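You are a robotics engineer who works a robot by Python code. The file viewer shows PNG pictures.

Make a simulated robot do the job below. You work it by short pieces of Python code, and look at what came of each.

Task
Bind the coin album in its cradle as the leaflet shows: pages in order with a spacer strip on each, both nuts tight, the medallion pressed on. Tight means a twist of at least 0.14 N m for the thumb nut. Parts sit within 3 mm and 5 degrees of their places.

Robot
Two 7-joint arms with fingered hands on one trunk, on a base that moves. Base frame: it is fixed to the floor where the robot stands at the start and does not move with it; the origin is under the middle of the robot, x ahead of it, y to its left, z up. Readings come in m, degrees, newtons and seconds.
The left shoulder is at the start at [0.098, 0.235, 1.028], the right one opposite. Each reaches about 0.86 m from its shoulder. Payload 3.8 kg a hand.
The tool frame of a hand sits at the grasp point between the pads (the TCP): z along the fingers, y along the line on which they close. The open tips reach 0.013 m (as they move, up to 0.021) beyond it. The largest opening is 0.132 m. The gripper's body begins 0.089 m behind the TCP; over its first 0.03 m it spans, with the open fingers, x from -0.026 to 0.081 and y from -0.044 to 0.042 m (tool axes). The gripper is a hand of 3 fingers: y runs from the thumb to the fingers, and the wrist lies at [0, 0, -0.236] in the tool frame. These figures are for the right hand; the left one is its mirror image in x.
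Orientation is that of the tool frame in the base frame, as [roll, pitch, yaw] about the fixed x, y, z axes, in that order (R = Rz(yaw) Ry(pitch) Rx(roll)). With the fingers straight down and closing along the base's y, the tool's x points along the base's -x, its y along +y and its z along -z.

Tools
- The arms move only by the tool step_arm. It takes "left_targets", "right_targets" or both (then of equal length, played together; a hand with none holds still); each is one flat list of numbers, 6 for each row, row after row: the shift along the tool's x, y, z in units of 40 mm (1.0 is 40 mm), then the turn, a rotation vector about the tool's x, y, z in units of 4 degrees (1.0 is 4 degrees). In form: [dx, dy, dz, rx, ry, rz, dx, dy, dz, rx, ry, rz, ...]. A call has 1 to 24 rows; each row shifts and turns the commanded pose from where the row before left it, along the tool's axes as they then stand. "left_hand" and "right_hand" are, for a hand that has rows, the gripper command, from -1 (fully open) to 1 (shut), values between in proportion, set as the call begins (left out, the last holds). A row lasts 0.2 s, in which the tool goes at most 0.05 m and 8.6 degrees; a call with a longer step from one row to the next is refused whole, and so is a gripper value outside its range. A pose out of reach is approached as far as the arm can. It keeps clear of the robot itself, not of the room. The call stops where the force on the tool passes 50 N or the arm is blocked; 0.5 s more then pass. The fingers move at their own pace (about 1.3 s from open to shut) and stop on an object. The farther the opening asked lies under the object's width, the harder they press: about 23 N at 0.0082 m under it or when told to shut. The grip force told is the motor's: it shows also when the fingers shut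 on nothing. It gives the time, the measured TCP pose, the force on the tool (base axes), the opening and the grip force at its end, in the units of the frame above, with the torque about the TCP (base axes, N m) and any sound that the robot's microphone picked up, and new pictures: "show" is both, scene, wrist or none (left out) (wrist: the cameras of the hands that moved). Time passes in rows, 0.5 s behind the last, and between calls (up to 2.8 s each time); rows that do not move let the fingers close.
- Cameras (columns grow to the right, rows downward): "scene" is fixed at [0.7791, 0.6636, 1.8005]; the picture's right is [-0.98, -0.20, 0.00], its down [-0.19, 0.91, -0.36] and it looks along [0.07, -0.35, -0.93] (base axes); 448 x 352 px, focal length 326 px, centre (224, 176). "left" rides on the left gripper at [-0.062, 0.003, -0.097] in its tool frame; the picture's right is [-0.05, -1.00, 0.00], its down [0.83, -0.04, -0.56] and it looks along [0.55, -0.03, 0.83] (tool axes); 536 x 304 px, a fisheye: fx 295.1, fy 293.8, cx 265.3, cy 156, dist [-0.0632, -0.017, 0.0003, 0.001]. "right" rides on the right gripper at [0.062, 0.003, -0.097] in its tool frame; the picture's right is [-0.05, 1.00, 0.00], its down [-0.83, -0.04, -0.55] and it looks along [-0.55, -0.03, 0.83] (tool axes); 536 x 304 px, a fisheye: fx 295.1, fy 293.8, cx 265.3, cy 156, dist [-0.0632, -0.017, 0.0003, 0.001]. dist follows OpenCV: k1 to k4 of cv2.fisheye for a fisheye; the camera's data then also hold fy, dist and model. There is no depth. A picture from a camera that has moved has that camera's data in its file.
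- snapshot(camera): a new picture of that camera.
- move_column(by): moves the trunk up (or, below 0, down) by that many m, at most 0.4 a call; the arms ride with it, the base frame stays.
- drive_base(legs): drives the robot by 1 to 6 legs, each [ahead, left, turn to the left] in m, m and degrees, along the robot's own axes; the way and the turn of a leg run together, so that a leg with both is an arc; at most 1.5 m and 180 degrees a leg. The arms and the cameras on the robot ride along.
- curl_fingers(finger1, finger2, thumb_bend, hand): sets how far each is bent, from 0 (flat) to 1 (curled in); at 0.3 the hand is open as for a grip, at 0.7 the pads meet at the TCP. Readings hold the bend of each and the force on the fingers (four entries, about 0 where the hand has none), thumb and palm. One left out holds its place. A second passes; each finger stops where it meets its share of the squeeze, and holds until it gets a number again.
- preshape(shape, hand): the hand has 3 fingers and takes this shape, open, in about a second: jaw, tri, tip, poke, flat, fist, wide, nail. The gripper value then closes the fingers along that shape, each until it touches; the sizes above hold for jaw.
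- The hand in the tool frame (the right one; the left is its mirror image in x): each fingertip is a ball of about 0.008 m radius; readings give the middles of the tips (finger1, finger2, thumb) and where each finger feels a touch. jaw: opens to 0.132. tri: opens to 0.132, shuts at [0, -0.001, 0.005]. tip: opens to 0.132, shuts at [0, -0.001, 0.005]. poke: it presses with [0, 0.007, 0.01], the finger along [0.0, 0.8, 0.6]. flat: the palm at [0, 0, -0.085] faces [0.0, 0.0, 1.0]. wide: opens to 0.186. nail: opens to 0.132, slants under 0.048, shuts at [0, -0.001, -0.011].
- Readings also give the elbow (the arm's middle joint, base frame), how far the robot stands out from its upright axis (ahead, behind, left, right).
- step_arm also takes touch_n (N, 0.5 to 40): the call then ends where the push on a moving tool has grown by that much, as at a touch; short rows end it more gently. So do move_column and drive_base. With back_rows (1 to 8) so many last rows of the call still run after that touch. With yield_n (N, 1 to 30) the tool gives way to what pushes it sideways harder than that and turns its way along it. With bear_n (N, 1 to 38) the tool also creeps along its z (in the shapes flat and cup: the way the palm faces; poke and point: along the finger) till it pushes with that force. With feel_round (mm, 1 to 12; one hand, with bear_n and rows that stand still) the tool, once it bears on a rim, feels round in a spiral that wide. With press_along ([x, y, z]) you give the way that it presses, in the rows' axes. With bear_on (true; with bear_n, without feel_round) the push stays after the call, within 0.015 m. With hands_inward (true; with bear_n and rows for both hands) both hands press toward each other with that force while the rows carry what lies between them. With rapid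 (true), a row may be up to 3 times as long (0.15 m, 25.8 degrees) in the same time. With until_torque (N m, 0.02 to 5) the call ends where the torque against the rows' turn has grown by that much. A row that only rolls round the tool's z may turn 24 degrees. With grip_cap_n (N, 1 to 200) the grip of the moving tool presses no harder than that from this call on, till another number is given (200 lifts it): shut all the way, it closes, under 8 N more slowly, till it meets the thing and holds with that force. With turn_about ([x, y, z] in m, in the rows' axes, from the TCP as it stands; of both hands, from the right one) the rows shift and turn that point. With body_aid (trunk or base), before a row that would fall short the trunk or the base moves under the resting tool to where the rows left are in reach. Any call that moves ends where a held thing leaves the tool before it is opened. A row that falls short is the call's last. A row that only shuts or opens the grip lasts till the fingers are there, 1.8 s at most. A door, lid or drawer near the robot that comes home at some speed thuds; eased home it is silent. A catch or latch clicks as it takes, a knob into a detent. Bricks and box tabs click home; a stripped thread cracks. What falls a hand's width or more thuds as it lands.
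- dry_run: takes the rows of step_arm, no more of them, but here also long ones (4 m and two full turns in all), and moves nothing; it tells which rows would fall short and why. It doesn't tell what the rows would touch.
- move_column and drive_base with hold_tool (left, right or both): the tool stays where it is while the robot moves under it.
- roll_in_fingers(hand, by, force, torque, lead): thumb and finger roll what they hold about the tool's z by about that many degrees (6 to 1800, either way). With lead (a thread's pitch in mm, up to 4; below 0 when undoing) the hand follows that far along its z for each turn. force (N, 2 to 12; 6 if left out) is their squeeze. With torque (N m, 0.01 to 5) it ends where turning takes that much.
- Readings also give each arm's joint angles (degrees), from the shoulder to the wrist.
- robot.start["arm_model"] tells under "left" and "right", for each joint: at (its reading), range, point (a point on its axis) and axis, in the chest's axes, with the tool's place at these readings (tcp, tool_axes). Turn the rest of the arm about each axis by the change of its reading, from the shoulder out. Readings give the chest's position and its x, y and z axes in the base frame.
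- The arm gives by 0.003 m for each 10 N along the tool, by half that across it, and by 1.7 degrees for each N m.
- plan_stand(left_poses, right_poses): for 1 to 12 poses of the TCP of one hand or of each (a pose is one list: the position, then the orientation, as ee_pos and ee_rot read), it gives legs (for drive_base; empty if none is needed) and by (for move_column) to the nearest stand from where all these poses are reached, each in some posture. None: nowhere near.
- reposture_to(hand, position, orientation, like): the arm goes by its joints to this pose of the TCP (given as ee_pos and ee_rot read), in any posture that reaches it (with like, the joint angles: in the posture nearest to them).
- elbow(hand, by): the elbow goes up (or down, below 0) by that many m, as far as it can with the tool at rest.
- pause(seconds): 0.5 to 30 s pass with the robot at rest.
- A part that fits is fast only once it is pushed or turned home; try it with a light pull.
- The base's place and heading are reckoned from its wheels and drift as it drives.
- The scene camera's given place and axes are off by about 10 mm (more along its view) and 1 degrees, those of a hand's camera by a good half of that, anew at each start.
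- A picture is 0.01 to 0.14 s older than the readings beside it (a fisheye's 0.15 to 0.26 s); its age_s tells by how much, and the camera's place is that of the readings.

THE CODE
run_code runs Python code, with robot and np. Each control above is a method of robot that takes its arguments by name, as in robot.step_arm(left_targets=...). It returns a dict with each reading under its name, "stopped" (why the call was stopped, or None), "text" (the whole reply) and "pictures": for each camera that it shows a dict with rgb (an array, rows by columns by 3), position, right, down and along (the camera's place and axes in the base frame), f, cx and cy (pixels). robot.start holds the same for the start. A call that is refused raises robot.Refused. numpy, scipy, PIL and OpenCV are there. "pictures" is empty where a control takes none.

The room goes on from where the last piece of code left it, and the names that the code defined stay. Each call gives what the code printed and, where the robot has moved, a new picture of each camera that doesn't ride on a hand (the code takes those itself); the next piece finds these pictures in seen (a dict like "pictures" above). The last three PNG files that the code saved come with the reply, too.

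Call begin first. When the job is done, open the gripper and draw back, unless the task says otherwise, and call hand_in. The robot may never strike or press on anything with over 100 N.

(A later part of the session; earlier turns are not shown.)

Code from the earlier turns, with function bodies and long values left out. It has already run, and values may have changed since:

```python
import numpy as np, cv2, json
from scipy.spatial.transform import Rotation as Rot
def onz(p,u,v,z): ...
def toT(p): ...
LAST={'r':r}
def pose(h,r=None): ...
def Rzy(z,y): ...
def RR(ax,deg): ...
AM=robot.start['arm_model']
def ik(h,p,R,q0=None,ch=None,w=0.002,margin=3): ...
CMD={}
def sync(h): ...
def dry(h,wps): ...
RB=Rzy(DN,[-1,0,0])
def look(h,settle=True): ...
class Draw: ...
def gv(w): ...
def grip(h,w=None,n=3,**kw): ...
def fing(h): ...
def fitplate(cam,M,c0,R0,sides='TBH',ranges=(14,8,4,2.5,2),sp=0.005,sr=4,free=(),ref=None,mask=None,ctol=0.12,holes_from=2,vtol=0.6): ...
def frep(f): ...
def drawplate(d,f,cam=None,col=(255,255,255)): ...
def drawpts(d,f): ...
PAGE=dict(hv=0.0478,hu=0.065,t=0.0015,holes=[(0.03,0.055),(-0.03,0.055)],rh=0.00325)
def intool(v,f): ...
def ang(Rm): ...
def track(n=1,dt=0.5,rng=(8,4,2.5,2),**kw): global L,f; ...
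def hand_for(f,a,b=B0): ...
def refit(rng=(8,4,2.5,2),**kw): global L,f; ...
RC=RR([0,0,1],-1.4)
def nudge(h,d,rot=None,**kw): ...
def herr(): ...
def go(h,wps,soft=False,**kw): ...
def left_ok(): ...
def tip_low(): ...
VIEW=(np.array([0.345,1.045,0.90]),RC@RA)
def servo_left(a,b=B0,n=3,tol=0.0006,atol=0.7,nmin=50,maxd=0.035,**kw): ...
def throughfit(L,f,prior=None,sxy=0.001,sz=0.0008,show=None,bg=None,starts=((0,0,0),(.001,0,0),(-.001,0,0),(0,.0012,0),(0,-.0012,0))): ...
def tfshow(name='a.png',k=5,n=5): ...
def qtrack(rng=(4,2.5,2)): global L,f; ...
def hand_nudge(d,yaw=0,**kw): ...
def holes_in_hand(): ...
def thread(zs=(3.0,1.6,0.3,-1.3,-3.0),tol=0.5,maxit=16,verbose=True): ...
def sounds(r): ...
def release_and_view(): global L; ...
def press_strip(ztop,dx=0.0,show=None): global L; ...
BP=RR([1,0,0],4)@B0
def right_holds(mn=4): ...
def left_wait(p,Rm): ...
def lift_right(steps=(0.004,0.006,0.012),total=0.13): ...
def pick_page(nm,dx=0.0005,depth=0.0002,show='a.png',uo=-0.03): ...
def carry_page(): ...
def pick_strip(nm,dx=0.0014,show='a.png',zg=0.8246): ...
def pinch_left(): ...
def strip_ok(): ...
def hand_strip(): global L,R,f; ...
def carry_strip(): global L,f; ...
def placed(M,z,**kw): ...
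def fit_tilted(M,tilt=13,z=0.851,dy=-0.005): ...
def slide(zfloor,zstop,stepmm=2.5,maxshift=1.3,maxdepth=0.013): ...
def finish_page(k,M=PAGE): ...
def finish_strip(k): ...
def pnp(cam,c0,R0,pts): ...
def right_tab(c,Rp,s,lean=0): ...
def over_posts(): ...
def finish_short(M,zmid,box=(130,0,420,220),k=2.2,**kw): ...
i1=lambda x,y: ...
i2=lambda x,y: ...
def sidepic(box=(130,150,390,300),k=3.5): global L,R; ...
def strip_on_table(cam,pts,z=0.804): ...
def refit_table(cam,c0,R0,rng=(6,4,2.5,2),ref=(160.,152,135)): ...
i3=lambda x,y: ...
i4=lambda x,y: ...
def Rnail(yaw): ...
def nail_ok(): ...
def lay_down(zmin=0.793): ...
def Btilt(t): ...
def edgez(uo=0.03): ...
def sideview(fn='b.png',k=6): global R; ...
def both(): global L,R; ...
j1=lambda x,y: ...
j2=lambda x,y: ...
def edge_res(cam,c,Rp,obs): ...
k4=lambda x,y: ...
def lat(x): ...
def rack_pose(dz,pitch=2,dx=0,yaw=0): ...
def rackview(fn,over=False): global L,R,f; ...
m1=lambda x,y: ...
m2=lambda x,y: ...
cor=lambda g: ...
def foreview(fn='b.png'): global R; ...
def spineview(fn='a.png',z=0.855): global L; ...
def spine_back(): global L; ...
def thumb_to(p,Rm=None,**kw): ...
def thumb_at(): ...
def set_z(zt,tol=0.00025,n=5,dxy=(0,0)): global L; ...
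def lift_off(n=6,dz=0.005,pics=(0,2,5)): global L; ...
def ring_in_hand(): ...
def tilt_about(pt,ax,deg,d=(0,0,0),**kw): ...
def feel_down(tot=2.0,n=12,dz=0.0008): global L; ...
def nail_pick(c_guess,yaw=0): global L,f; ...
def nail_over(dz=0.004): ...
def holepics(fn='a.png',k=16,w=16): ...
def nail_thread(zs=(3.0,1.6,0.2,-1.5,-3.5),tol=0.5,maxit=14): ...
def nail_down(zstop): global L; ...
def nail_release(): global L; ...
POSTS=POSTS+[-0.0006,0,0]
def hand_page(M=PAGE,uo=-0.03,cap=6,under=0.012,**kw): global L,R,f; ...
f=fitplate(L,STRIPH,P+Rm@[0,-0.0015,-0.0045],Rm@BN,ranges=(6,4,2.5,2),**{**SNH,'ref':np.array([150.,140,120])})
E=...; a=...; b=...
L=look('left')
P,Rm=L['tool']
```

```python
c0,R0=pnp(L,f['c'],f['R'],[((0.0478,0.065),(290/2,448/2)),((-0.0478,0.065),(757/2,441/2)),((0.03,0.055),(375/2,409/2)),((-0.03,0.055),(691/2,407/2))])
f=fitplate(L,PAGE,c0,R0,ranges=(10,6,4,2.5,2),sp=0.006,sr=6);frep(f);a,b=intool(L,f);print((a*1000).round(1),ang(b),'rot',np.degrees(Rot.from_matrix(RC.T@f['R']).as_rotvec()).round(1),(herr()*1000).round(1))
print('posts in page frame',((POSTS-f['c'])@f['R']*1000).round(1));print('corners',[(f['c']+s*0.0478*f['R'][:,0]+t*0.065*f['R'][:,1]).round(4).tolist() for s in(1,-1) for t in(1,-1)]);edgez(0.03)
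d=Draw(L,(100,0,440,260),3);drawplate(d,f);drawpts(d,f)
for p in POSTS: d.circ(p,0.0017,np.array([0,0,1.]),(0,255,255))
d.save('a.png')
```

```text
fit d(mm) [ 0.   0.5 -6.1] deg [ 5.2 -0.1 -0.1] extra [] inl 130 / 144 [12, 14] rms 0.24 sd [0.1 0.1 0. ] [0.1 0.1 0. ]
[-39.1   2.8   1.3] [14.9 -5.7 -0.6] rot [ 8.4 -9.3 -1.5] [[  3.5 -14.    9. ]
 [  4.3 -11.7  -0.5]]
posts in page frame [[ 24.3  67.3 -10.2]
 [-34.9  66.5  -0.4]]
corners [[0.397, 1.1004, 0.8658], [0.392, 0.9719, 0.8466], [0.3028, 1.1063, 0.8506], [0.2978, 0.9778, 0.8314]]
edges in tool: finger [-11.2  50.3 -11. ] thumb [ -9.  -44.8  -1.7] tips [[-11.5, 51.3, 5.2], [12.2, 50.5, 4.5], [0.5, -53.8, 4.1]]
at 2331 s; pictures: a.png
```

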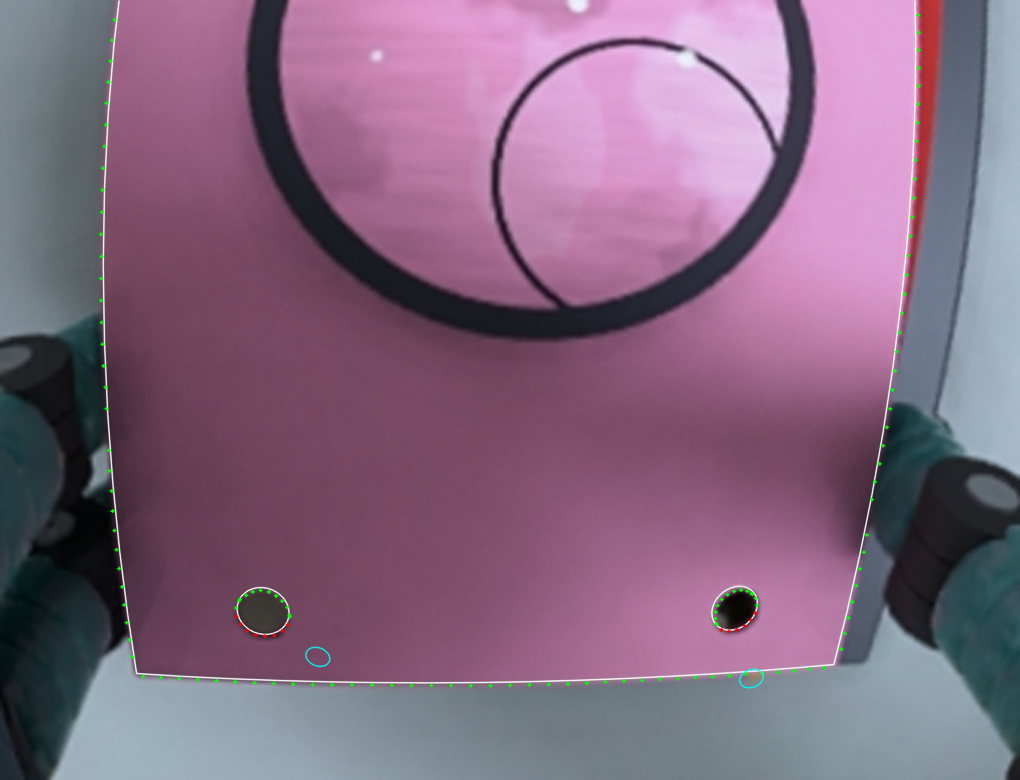

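```python
CMD['left']=L['tool']
def show_pink():
    a,b=qtrack((10,6,3,2));print((a*1000).round(1),'rot',np.degrees(Rot.from_matrix(RC.T@f['R']).as_rotvec()).round(1),'posts in page',((POSTS-f['c'])@f['R']*1000).round(1).tolist(),f['n'],LAST['r']['left_finger forces'],toT(LAST['r']['left_mean force']).round(1))
nudge('left',[0,0,0.007],step=0.002);show_pink()
if f['n']>90 and ((POSTS-f['c'])@f['R'])[:,2].max()<-0.002:
    nudge('left',[-0.001,0.012,0.001],step=0.003);show_pink()
d=Draw(L,(100,0,440,260),3);drawplate(d,f);d.save('a.png')
```

```text
[-40.3   3.1   4.8] rot [  6.8 -13.2  -1.1] posts in page [[24.6, 68.7, -14.1], [-33.8, 68.3, -0.4]] 123 [0.0, 0.1, 0.0, 0.0, 0.2, 0.0] [ 0.2  0.2 -0.1]
at 2335 s; pictures: scene, a.png
```

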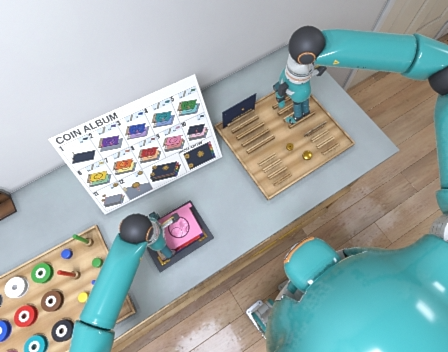

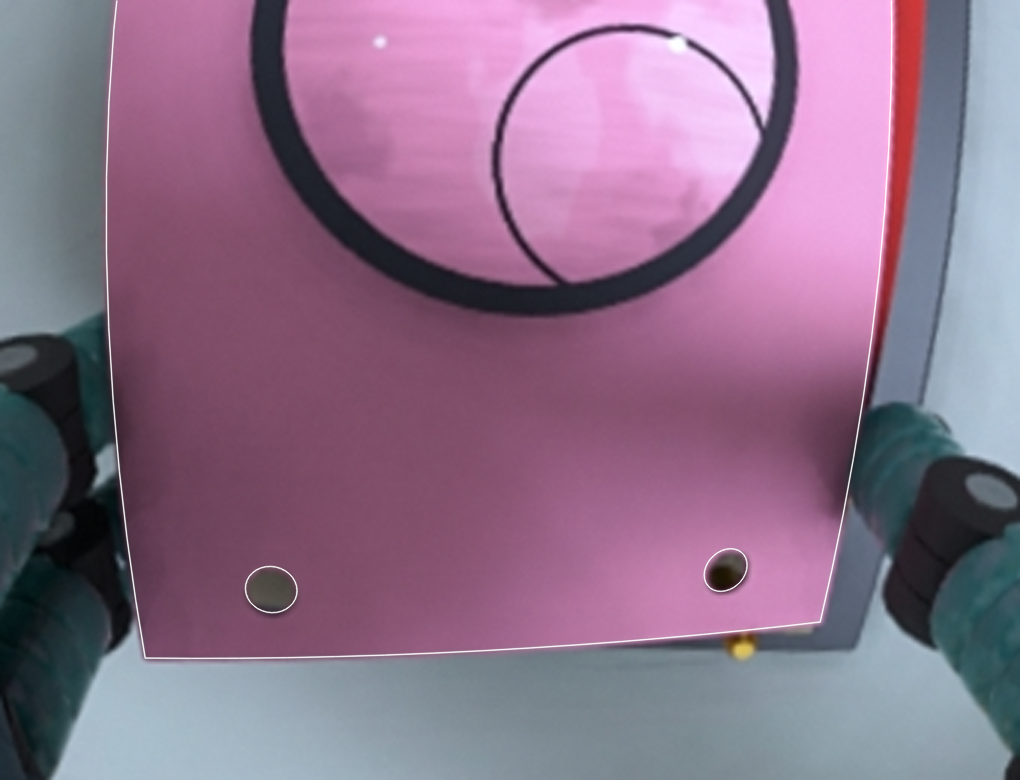

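```python
nudge('left',[0,0.008,0.001],step=0.002);show_pink();edgez(0.04)
d=Draw(L,(100,0,440,260),3);drawplate(d,f);d.save('a.png')
```

```text
[-46.8   4.9   5.5] rot [  6.6 -14.9   0.3] posts in page [[24.3, 66.4, -14.5], [-33.7, 67.7, 0.8]] 119 [0.2, 0.0, 0.0, 0.0, 0.2, 0.0] [ 0.4 -0.4  0. ]
edges in tool: finger [ -8.1  50.2 -12.8] thumb [ -7.5 -43.6   5.8] tips [[-11.7, 50.0, 5.3], [12.2, 50.5, 4.5], [0.5, -53.8, 4.1]]
at 2337 s; pictures: scene, a.png
```

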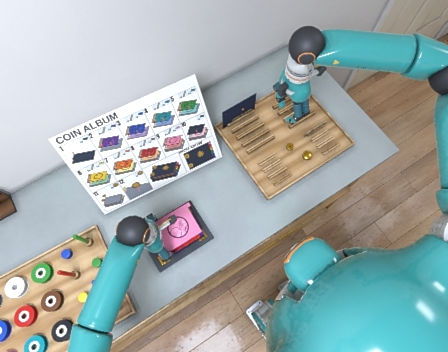

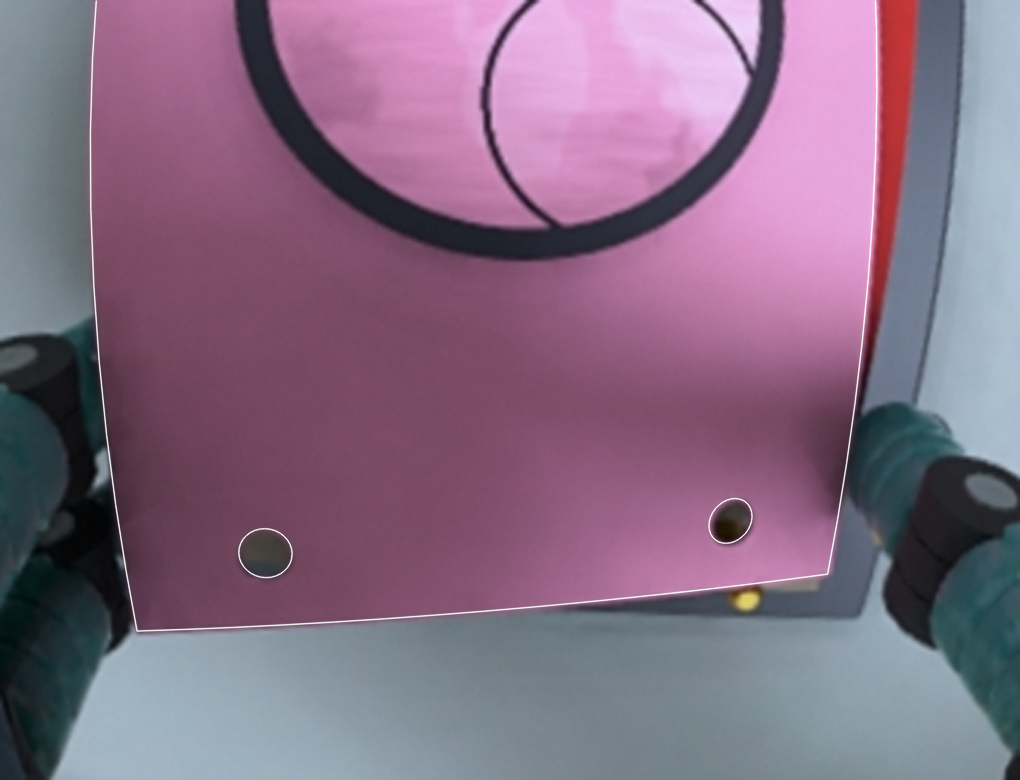

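```python
nudge('left',[0,-0.012,-0.002],step=0.003);show_pink()
for w in(0.089,0.094,0.100,0.118): grip('left',w,n=2,grip_cap_n=10)
L=look('left');fing('left');Draw(L,(0,0,536,304),2).save('b.png')
CMD['left']=L['tool'];nudge('left',[0,0,0.045],step=0.01);go('left',[([0.345,1.02,0.91],VIEW[1])]);L=look('left');Draw(L,(0,0,536,304),2).save('a.png')
```

```text
[-46.6   4.5   5.4] rot [  6.6 -15.   -0.1] posts in page [[23.8, 77.8, -14.8], [-34.1, 78.7, 0.8]] 116 [0.2, 0.0, 0.0, 0.1, 0.2, 0.1] [-0.1  0.3  0.1]
left w 0.117 gf 0.0 ff [0.0, 0.0, 0.0, 0.1, 0.0, 0.1] tips [[-0.0112, 0.0672, 0.0058], [0.0124, 0.0671, 0.0045], [-0.0002, -0.0679, 0.0045]] F [0.6 0.5 0.8]
at 2346 s; pictures: scene, b.png, a.png
```

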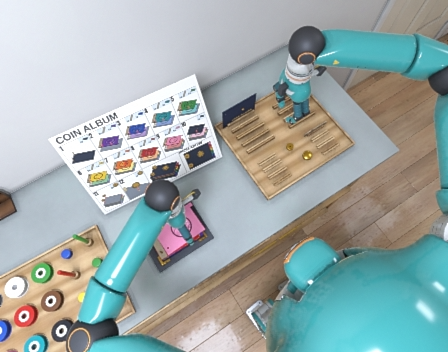

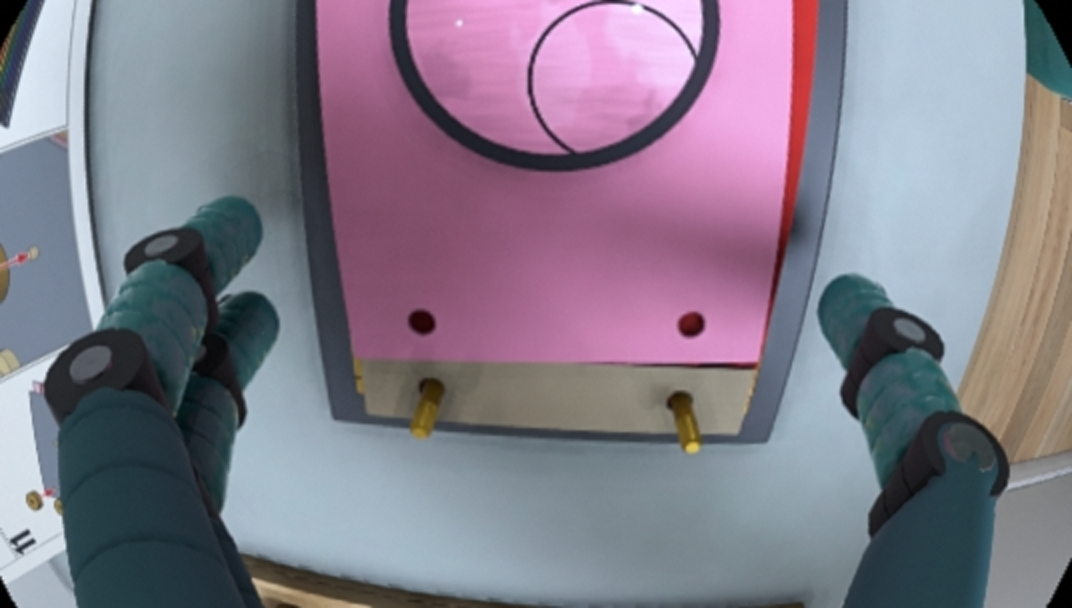

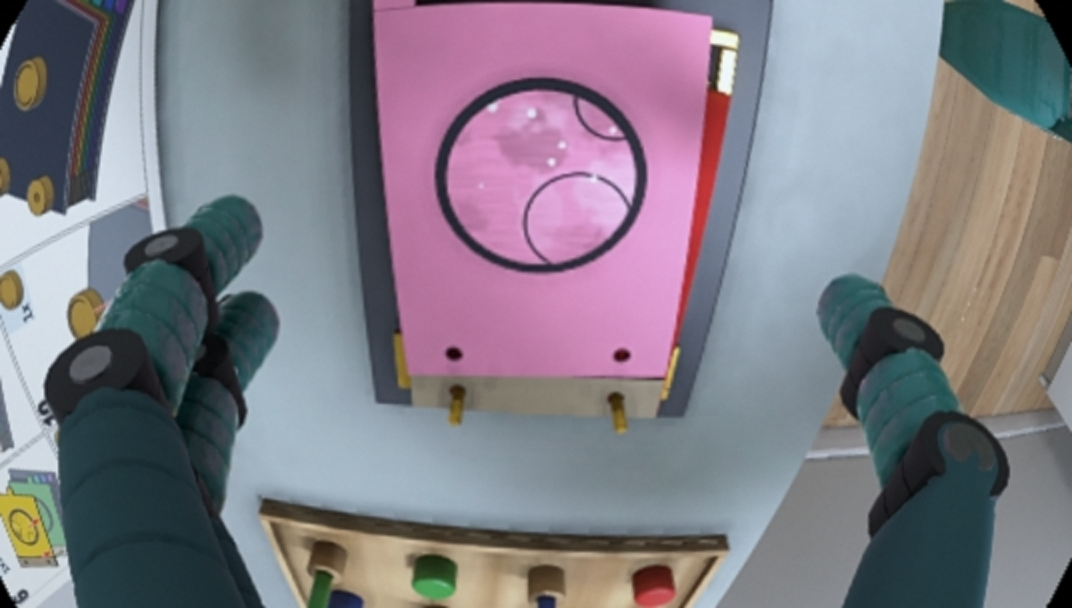

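```python
c0,R0=pnp(L,np.array([0.348,1.03,0.8365]),RC@RR([0,0,1],3),[((0.0478,0.065),(411/2,375/2)),((-0.0478,0.065),(667/2,376/2)),((0.03,0.055),(454/2,353/2)),((-0.03,0.055),(622/2,354/2)),((-0.0478,-0.065),(711/2,16/2)),((0.0478,-0.065),(374/2,10/2))])
f=fitplate(L,PAGE,c0,R0,sides='TBHE',ranges=(6,4,2.5,2),sp=0.004,sr=2);frep(f);print(f['c'],np.degrees(Rot.from_matrix(RC.T@f['R']).as_rotvec()).round(1))
rn=onz(L,730/2,95/2,0.8337);print('red near fore corner',rn,'in pink frame',((rn-f['c'])@f['R']*1000).round(1));rf=rn+0.0956*RC[:,0];print('red far fore corner',((rf-f['c'])@f['R']*1000).round(1))
d=Draw(L,(150,0,400,220),4);drawplate(d,f);d.save('a.png')
```

```text
fit d(mm) [ 0.4 -0.4  0.3] deg [-0.5 -0.3 -0.3] extra [] inl 189 / 192 [20, 20] rms 0.28 sd [0.  0.1 0.1] [0.1 0.1 0. ]
[0.3475 1.0305 0.8359] [-0.6 -0.4  2.9]
red near fore corner [0.2921 0.9888 0.8337] in pink frame [-56.5 -40.2  -2.2]
red far fore corner [ 39.  -45.   -2.9]
at 2346 s; pictures: a.png
```

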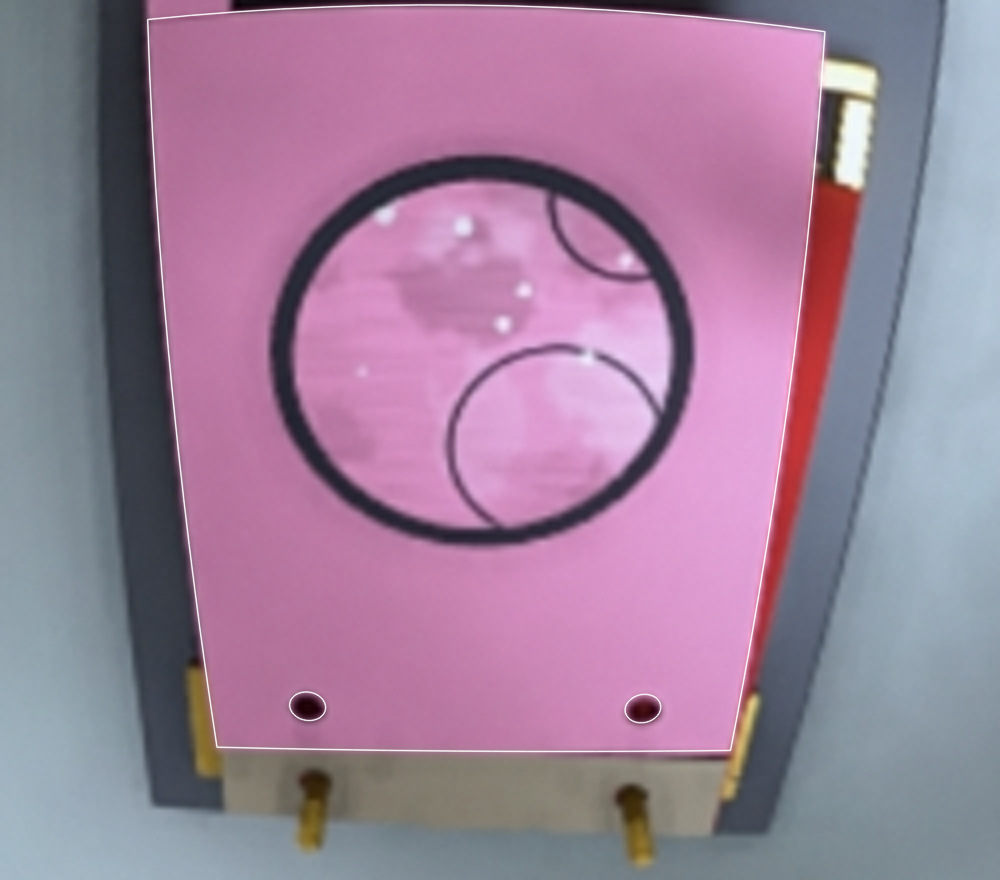

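```python
PK2={'sides':'TBHE'}
AO=np.array([0.0505,0.001,0.0010])
CMD['left']=L['tool'];go('left',[hand_for(f,AO+[0,0,0.035],BP)],step=0.02);refit(**PK2);frep(f)
servo_left(AO+[0,0,0.015],BP,n=1,nmin=80,**PK2);grip('left',2*PAGE['hv']+0.014,n=2);servo_left(AO,BP,n=4,nmin=80,**PK2);edgez(-0.0505);print(LAST['r']['left_finger forces'])
d=Draw(L,(0,0,536,304),2);drawplate(d,f);drawpts(d,f);d.save('a.png')
```

```text
fit d(mm) [-0.6 -0.1  0.6] deg [0.2 0.1 0. ] extra [] inl 207 / 218 [20, 16] rms 0.26 sd [0.  0.  0.1] [0.  0.1 0. ]
servo: in hand [51.   1.1 16.2] [-0.1  0.1  0.2] inl 194 [14, 13] rms 0.21
servo: in hand [50.5  0.4  0.9] [0.6 0.1 0.3] inl 176 [13, 18] rms 0.24
edges in tool: finger [ 0.2 48.3  4.8] thumb [ -0.2 -47.1  -2.1] tips [[-11.7, 61.9, 4.5], [12.3, 62.7, 5.7], [0.5, -63.2, 4.0]]
[0.0, 0.1, 0.0, 0.1, 0.0, 0.1]
at 2353 s; pictures: scene, a.png
```

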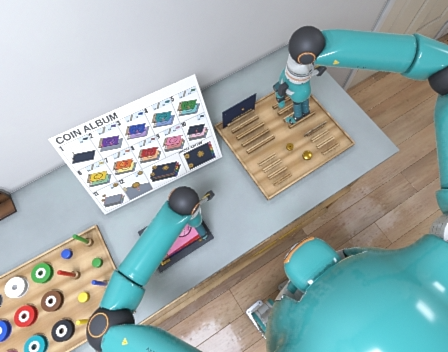

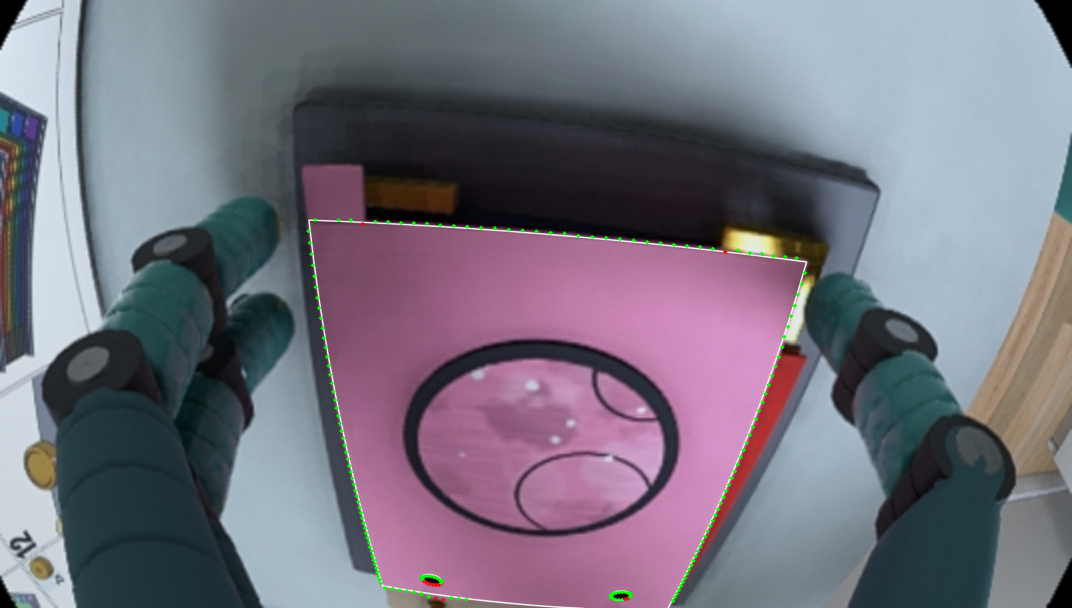

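```python
r=grip('left',0.0836,n=6,grip_cap_n=6);track(1,0.5,**PK2);edgez(-0.0505);print(left_ok(),LAST['r'].get('left_touch'))
if left_ok():
    CMD['left']=L['tool'];nudge('left',[0,-0.006,0.005],step=0.003);track(1,0.5,**PK2);print(f['c'],np.degrees(Rot.from_matrix(RC.T@f['R']).as_rotvec()).round(1))
d=Draw(L,(0,0,536,304),2);drawplate(d,f);d.save('a.png')
```

```text
in hand [50.1  0.5 -3.4] [ 0.2  8.6 -0.7] inl 126 [12, 0] w 0.0844 ff [2.2, 2.2, 0.1, 0.0, 4.1, 0.0] touch z [0.0055, 0.0043, -0.0093]
edges in tool: finger [-0.9 47.1  3.9] thumb [  0.2 -47.4 -10.4] tips [[-12.1, 49.6, 4.9], [12.0, 49.8, 5.0], [0.3, -50.0, 3.7]]
True [[-0.011, 0.0472, 0.0055], [0.0123, 0.0471, 0.0043], [-0.0001, -0.0481, -0.0093]]
in hand [50.1 -0.2  0.2] [-3.5  8.  -0.4] inl 157 [13, 12] w 0.0844 ff [1.3, 1.2, 0.0, 0.0, 2.6, 0.1] touch z [0.0052, 0.0047, -0.0089]
[0.3473 1.0244 0.8417] [-4.3  4.1  2.2]
at 2357 s; pictures: scene, a.png
```

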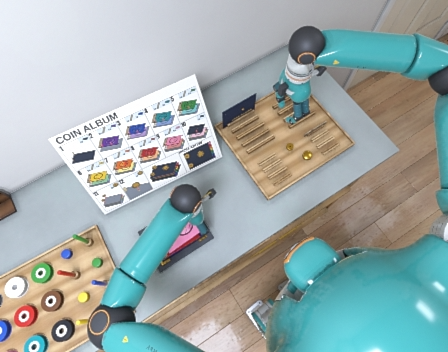

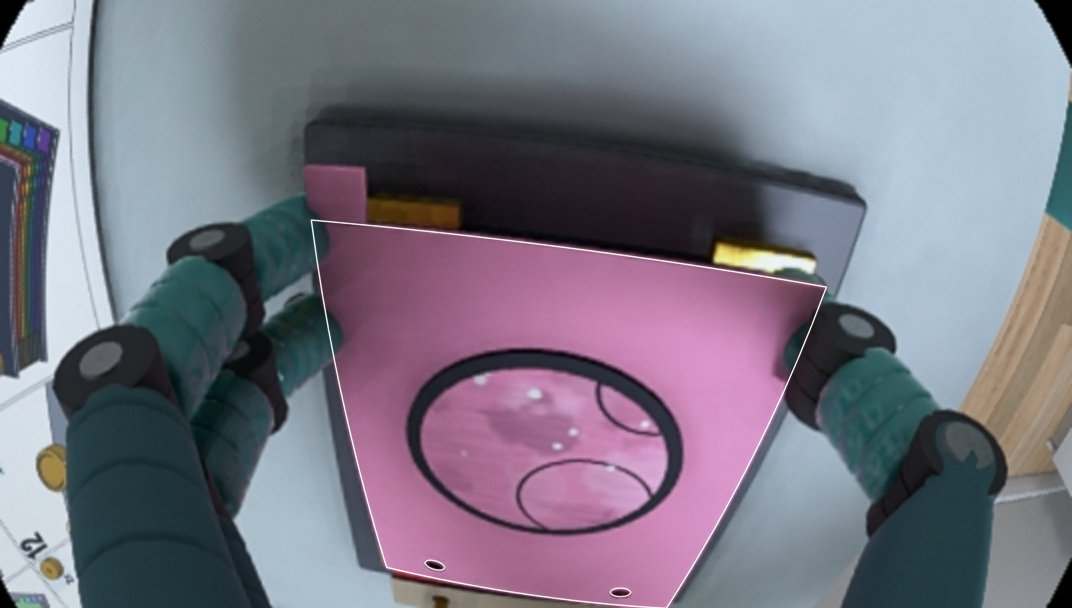

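```python
CMD['left']=L['tool'];nudge('left',[-0.003,-0.017,-0.003],rot=RR([0,0,1],-1.5),step=0.003);track(1,0.5,**PK2);print(f['c'],np.degrees(Rot.from_matrix(RC.T@f['R']).as_rotvec()).round(1))
nudge('left',[0,0,-0.005],step=0.002,touch_n=2,soft=True)
for w in(0.091,0.098,0.112): grip('left',w,n=2,grip_cap_n=10)
refit((14,8,4,2.5,2),**PK2);frep(f);print(f['c'],np.degrees(Rot.from_matrix(RC.T@f['R']).as_rotvec()).round(1));fing('left')
d=Draw(L,(0,0,536,304),2);drawplate(d,f);d.save('a.png')
```

```text
in hand [50.2 -0.1 -1.5] [-2.1  8.5 -0.4] inl 143 [12, 9] w 0.0842 ff [0.9, 0.8, 0.0, 0.1, 1.6, 0.0] touch z [0.004, 0.0049, -0.0091]
[0.3457 1.009  0.8407] [-2.8  4.6  0.7]
fit d(mm) [ 1.  -0.8 -5.8] deg [ 5.5 -4.   1.5] extra [] inl 147 / 154 [14, 0] rms 0.18 sd [0.1 0.  0. ] [0.1 0.1 0. ]
[0.3462 1.0079 0.8349] [2.8 0.7 2.1]
left w 0.1099 gf 0.1 ff [0.0, 0.0, 0.0, 0.0, 0.0, 0.1] tips [[-0.0122, 0.0631, 0.0049], [0.0115, 0.0634, 0.0057], [-0.0001, -0.0654, 0.0035]] F [-0.7 -0.4 -0.3]
at 2364 s; pictures: scene, a.png
```

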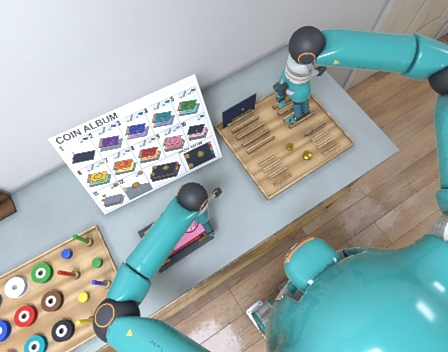

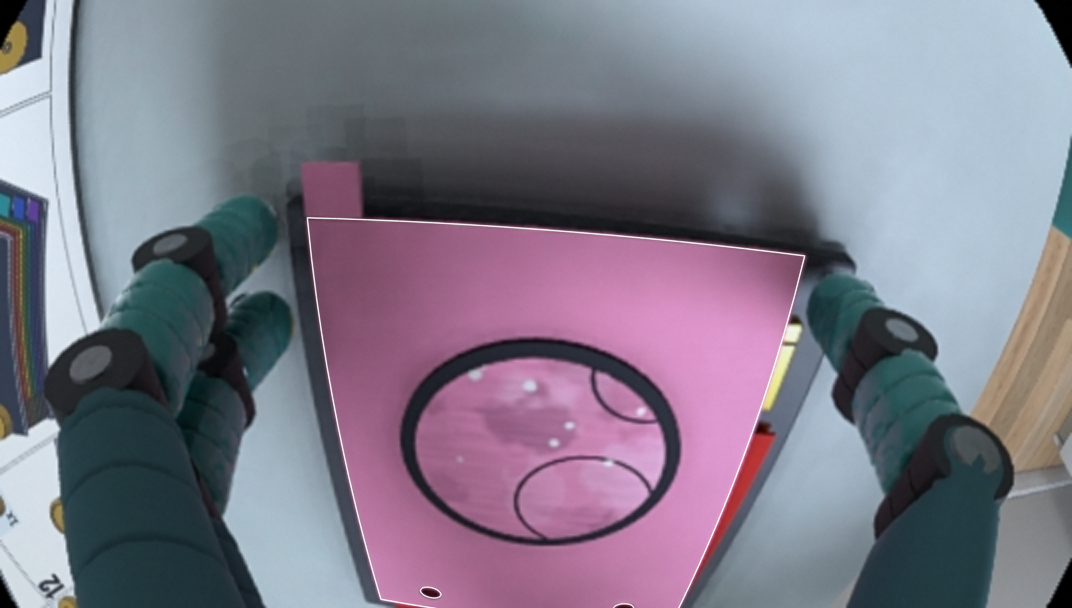

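```python
print('red near fore',((rn-f['c'])@f['R']*1000).round(1),'far',((rf-f['c'])@f['R']*1000).round(1))
AO=np.array([0.0285,0.0005,0.0021]);BO=Btilt(2.6)
grip('left',0.118,n=2);servo_left(AO+[0,0,0.002],BO,n=1,nmin=80,**PK2);grip('left',2*PAGE['hv']+0.013,n=2);servo_left(AO,BO,n=4,nmin=80,**PK2);pf,pt=edgez(-0.0285);print(LAST['r']['left_finger forces'])
assert 0.0035<pf[2]<0.0056 and -0.002<pt[2]<0.0012
r=grip('left',0.082,n=5,grip_cap_n=6);track(1,0.5,**PK2);edgez(-0.0285);print(left_ok(),LAST['r'].get('left_touch'))
if left_ok():
    CMD['left']=L['tool'];nudge('left',[0,0,0.012],step=0.003);track(1,0.5,**PK2);print(f['c'],np.degrees(Rot.from_matrix(RC.T@f['R']).as_rotvec()).round(1))
d=Draw(L,(0,0,536,304),2);drawplate(d,f);d.save('a.png')
```

```text
red near fore [-54.3 -18.5  -0.9] far [ 41.2 -22.    0.4]
servo: in hand [27.9  1.1  3.8] [-0.3 -0.1 -0.3] inl 201 [14, 13] rms 0.22
servo: in hand [28.6  0.8  2.1] [-0.3  0.3 -0.1] inl 200 [14, 13] rms 0.22
edges in tool: finger [ 0.  48.5  4.4] thumb [  0.1 -47.   -0.4] tips [[-11.8, 62.5, 4.4], [12.4, 62.0, 6.2], [-0.3, -63.5, 3.5]]
[0.1, 0.0, 0.0, 0.1, 0.1, 0.0]
in hand [28.8 -1.5  1.7] [-2.   1.6 -0.8] inl 192 [13, 12] w 0.0889 ff [3.4, 2.5, 0.1, 0.1, 6.2, 0.1] touch z [0.0033, 0.0044, 0.0]
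edges in tool: finger [-0.4 45.9  2. ] thumb [  1.  -49.6  -0.6] tips [[-11.9, 51.3, 4.7], [12.3, 52.1, 5.0], [-0.1, -56.9, 3.1]]
True [[-0.0113, 0.0447, 0.0033], [0.012, 0.0461, 0.0044], [0.0002, -0.0515, 0.0]]
in hand [31.7  5.5 -1.4] [-8.1 -2.   2. ] inl 101 [4, 5] w 0.0787 ff [2.8, 2.1, 0.0, 0.0, 5.0, 0.0] touch z [-0.0173, -0.013, 0.0015]
[0.3525 1.0098 0.8521] [-5.2 -4.5  3.8]
at 2376 s; pictures: scene, a.png
```

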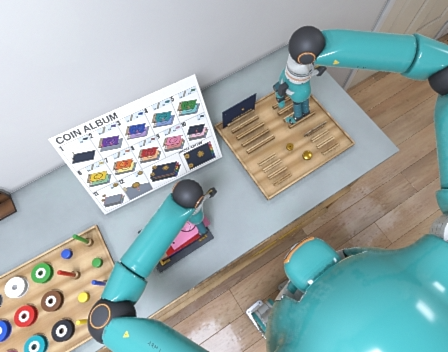

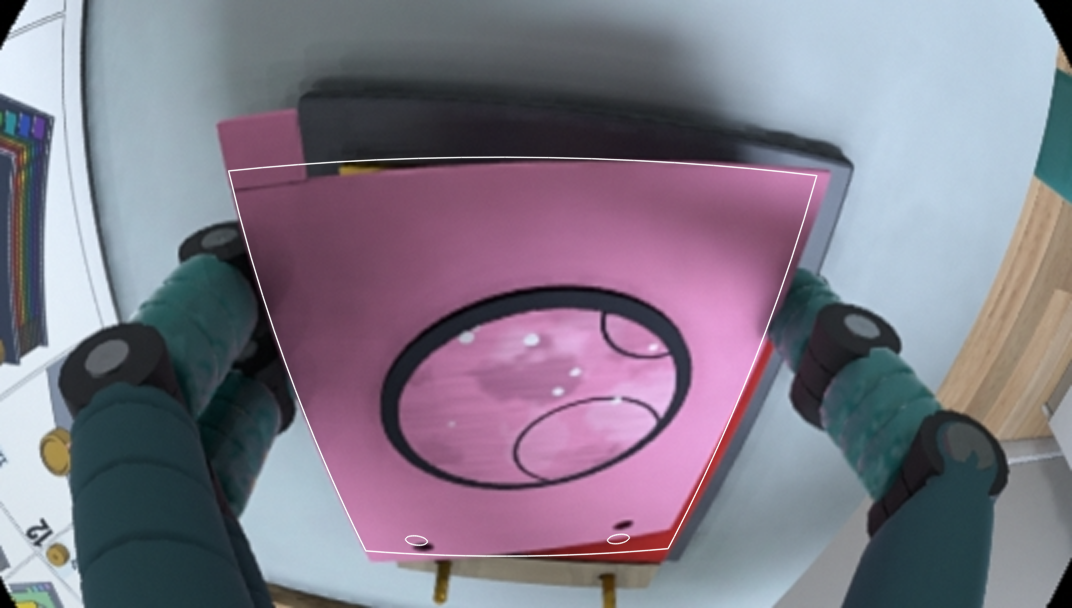

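```python
c0,R0=pnp(L,f['c'],f['R'],[((0.0478,0.065),(372/2,561/2)),((-0.0478,0.065),(672/2,530/2)),((0.03,0.055),(424/2,547/2)),((-0.03,0.055),(624/2,524/2)),((-0.0478,-0.065),(829/2,171/2)),((0.0478,-0.065),(236/2,190/2))])
f=fitplate(L,PAGE,c0,R0,sides='TBHE',ranges=(6,4,2.5,2),sp=0.006,sr=5);frep(f)
def rep_page(uo=-0.0285):
    print(f['c'],np.degrees(Rot.from_matrix(RC.T@f['R']).as_rotvec()).round(1),'corners z',[round(float((f['c']+s*f['M']['hv']*f['R'][:,0]+t*f['M']['hu']*f['R'][:,1])[2]),4) for s in(1,-1) for t in(1,-1)])
rep_page();edgez(-0.0285);track(1,1.0,**PK2);rep_page();print(LAST['r'].get('left_touch'))
```

```text
fit d(mm) [ 0.6 -0.4 -0.2] deg [-0.5 -0.2 -0.1] extra [] inl 190 / 216 [12, 11] rms 0.21 sd [0. 0. 0.] [0.  0.1 0. ]
[0.3492 1.0092 0.8524] [ -7.2 -11.6   3. ] corners z [0.8535, 0.8703, 0.8346, 0.8514]
edges in tool: finger [  4.9  49.6 -14.4] thumb [  1.3 -44.7   0.5] tips [[-11.5, 45.3, 4.6], [11.6, 46.0, 4.6], [0.0, -51.7, 4.3]]
in hand [31.1  1.9 -1.6] [-10.4  -9.5   1.3] inl 186 [12, 11] w 0.0807 ff [0.8, 0.7, 0.1, 0.1, 1.5, 0.0] touch z [-0.0171, -0.0116, -0.0009]
[0.3489 1.0091 0.8522] [ -7.4 -11.9   2.9] corners z [0.8532, 0.8705, 0.8338, 0.8511]
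[[-0.0119, 0.0493, -0.0171], [0.0123, 0.0499, -0.0116], [-0.0003, -0.0457, -0.0009]]
at 2377 s; pictures: scene
```

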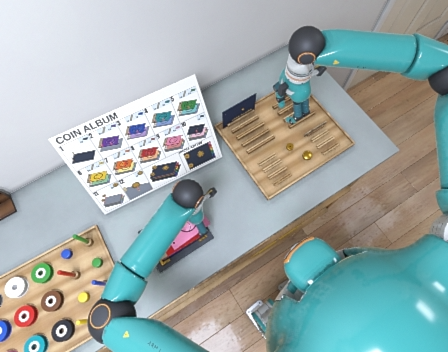

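```python
def right_fore(f,s=1,back=0.0,tilt=0):
    v,u,n=f['R'].T;z=RR(v,-tilt)@u;y=s*(RR(v,-tilt)@n);return f['c']+(-f['M']['hu']+0.009-back)*u-0.004*z,Rzy(z,y)
for s in(1,-1):
    p,Rg=right_fore(f,s,0.07,3);print(s,p,Rg.round(2).tolist());print(dry('right',[([0.36,0.70,1.0],RR([1,0,0],30)@RB),([0.35,0.82,0.93],Rg),(p,Rg),right_fore(f,s,0,3)])[:260])
    q,e1,e2=ik('right',right_fore(f,s,0,3)[0],Rg);print(q.round(0),e1,e2)
print(AM['right']['range'])
```

```text
1 [0.3505 0.8803 0.8697] [[-0.98, -0.21, -0.0], [-0.04, 0.18, 0.98], [-0.2, 0.96, -0.18]]
every row is in reach
right fingertips at the last pose, as now bent (base frame): [[0.916, 0.435, 0.878], [0.933, 0.419, 0.883], [0.925, 0.414, 0.836]]
[ 51.  28. -58.  78. -45.  36.  77.] 7.472702768664698e-07 0.0002846606846077449
-1 [0.3505 0.8803 0.8697] [[0.98, 0.21, -0.0], [0.04, -0.18, 0.98], [0.2, -0.96, -0.18]]
every row is in reach
right fingertips at the last pose, as now bent (base frame): [[0.934, 0.407, 0.839], [0.917, 0.423, 0.834], [0.924, 0.427, 0.882]]
[ 47.  25. -51.  78. -56.  41. -98.] 1.3721787684598761e-05 0.0036299977863679025
[[-66.0, 170.0], [-23.0, 147.0], [-147.0, 147.0], [2.0, 144.0], [-164.0, 164.0], [-115.0, 115.0], [-172.0, 172.0]]
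at 2377 s; pictures: scene
```

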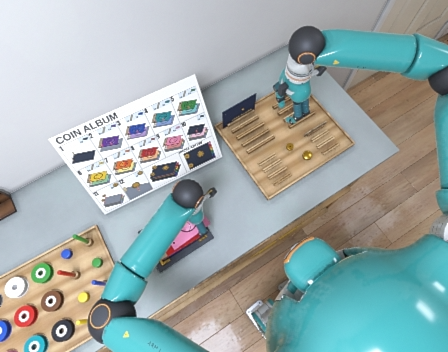

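```python
import inspect
print(pose('left')); print(pose('right'))
print(fing('left'))
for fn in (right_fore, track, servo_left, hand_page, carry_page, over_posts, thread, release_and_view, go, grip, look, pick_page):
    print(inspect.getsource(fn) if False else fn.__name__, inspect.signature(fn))
L=look('left'); R=look('right')
from PIL import Image
Image.fromarray(L['rgb']).resize((1072,608)).save('l.png')
Image.fromarray(R['rgb']).resize((1072,608)).save('r.png')
```

```text
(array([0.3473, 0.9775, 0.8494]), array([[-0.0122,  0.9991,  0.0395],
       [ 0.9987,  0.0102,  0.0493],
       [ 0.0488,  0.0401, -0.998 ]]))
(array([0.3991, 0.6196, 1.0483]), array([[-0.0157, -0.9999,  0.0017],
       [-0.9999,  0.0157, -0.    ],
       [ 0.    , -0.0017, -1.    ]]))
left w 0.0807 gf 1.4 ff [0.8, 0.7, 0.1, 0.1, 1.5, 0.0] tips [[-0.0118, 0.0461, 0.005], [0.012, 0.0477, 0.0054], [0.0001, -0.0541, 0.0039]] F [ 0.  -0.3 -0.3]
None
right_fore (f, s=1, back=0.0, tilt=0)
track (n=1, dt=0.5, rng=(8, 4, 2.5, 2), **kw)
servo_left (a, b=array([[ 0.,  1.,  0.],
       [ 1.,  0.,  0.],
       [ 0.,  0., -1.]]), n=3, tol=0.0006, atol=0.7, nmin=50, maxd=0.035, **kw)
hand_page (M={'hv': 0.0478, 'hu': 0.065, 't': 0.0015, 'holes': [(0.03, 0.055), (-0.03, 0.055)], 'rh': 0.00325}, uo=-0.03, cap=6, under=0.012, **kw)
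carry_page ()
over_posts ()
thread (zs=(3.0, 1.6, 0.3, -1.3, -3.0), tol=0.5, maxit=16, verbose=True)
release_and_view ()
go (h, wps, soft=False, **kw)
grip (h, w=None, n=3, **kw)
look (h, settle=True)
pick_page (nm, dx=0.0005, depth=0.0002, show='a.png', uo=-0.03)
at 2379 s; pictures: scene, l.png, r.png
```

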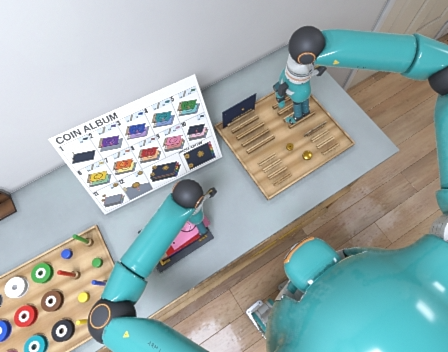

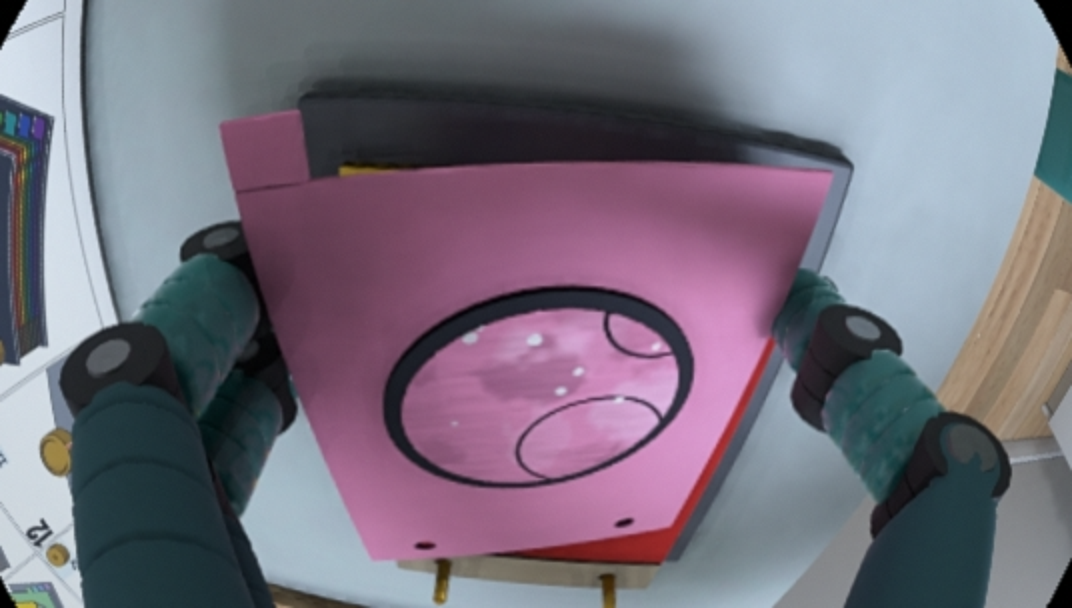

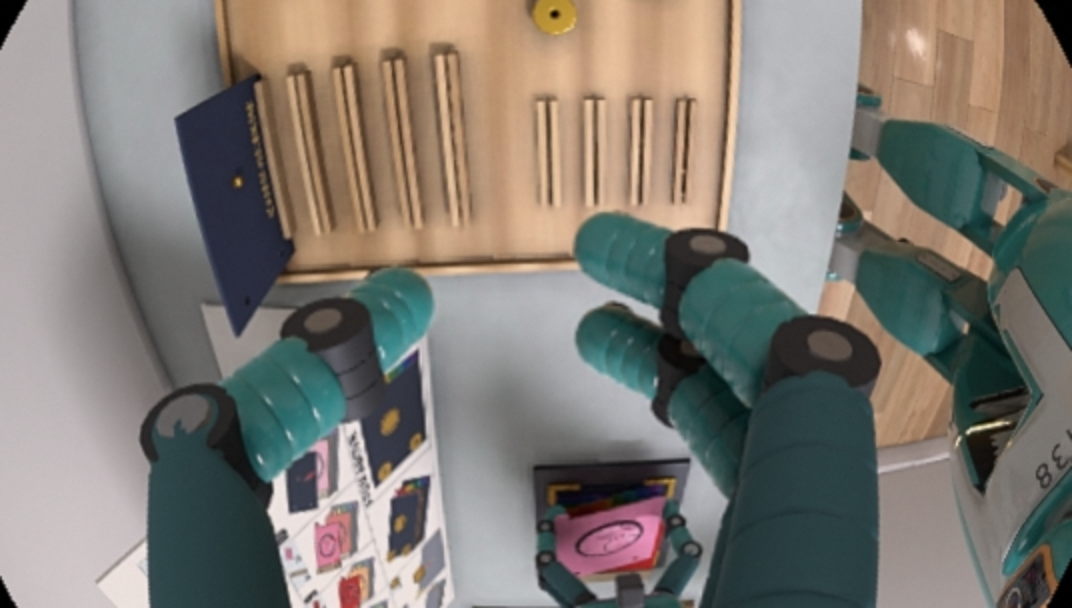

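```python
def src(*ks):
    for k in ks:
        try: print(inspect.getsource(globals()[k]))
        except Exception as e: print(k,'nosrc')
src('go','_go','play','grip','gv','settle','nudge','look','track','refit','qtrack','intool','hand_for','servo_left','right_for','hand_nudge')
```

```text
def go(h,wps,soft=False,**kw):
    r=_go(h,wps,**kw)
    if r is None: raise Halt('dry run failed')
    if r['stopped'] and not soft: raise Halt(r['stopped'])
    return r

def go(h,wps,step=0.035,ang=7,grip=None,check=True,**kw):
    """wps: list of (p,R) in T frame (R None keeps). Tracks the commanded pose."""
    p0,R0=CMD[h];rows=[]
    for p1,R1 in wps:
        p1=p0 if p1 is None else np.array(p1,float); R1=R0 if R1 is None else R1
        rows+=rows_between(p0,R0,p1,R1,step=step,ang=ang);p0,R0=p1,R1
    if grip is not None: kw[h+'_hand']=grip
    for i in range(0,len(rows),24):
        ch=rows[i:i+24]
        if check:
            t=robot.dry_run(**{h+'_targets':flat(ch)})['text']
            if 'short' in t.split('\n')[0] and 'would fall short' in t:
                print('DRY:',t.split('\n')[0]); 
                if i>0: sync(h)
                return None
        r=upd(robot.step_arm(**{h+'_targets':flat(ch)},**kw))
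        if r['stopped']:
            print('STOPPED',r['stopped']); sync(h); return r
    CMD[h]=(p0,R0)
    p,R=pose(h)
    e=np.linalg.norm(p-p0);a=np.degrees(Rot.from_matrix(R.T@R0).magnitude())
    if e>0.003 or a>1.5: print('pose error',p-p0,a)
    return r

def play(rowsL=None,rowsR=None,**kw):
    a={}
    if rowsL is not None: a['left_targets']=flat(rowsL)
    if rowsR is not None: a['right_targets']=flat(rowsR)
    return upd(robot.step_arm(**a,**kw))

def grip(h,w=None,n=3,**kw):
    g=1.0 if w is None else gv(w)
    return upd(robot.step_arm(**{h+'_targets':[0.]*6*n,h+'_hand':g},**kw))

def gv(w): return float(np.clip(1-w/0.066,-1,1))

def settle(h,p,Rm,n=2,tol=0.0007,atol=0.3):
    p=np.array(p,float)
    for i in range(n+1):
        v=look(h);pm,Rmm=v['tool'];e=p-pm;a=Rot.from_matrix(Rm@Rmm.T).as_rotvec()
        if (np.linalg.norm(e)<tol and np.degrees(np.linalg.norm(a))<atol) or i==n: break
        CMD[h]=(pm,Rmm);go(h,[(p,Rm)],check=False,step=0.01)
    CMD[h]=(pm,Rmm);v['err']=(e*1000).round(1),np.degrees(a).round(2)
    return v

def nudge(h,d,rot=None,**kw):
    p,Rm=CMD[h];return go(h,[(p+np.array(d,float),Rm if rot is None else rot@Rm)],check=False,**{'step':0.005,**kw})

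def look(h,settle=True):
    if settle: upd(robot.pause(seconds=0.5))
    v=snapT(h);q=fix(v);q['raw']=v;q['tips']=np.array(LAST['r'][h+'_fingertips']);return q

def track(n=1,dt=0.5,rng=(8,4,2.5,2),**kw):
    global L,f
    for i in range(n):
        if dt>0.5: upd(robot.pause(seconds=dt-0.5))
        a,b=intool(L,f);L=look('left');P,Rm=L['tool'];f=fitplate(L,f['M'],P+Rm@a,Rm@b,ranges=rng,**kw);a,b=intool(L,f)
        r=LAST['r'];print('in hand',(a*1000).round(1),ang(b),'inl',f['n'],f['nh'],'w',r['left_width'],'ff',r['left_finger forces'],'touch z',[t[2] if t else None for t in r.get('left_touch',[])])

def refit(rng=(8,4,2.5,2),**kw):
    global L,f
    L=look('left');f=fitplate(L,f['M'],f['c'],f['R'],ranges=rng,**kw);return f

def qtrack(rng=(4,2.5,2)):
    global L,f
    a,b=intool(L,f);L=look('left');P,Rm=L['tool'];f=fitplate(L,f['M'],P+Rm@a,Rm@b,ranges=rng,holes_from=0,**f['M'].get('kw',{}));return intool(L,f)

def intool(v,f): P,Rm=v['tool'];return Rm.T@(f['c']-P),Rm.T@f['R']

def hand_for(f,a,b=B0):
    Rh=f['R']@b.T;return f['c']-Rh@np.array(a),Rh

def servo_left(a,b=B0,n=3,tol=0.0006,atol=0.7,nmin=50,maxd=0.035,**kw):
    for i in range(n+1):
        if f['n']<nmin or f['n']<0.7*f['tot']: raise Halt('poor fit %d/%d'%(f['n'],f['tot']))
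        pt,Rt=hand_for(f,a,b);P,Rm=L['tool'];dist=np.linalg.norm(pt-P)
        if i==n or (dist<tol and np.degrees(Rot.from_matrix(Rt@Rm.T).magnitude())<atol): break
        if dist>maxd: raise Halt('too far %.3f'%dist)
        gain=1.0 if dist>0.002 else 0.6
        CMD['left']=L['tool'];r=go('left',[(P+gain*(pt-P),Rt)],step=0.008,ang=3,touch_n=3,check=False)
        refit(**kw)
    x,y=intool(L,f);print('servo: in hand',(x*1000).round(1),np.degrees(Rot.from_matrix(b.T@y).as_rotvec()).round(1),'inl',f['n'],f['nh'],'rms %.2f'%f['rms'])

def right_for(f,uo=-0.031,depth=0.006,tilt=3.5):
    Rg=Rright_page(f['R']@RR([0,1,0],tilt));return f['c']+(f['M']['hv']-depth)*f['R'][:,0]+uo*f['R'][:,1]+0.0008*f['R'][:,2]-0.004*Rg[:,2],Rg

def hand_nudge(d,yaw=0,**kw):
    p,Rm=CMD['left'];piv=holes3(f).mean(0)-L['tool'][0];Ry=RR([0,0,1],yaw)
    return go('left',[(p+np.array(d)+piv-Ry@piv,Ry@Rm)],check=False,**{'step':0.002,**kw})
at 2379 s; pictures: none, as the robot has not moved
```

```python
track(1,0.5,**PK2);rep_page()
p,Rg=right_fore(f,1,0.07,3);print(p,Rg)
wps=[([0.36,0.70,1.0],RR([1,0,0],30)@RB),([0.35,0.82,0.93],Rg),(p,Rg)]
sync('right')
print(dry('right',wps+[right_fore(f,1,0,3)]))
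r=go('right',wps[:2],step=0.03,ang=6,grip=gv(0.02),grip_cap_n=200)
R=look('right');L=look('left',False)
d=Draw(R,(0,0,536,304),2);drawplate(d,f);d.save('r.png')
d=Draw(L,(0,0,536,304),2);drawplate(d,f);d.save('l.png')
```

```text
in hand [31.1  1.6 -1.6] [-10.6  -9.5   1.3] inl 187 [11, 10] w 0.0806 ff [0.8, 0.7, 0.1, 0.1, 1.4, 0.0] touch z [-0.017, -0.0121, -0.0004]
[0.3487 1.0092 0.8521] [ -7.6 -12.    2.9] corners z [0.853, 0.8707, 0.8336, 0.8512]
[0.3503 0.8804 0.87  ] [[-0.9782 -0.2075 -0.0017]
 [-0.0403  0.1822  0.9824]
 [-0.2036  0.9611 -0.1866]]
every row is in reach
right fingertips at the last pose, as now bent (base frame): [[0.918, 0.434, 0.88], [0.936, 0.418, 0.885], [0.927, 0.412, 0.838]]
at 2384 s; pictures: scene, r.png, l.png
```

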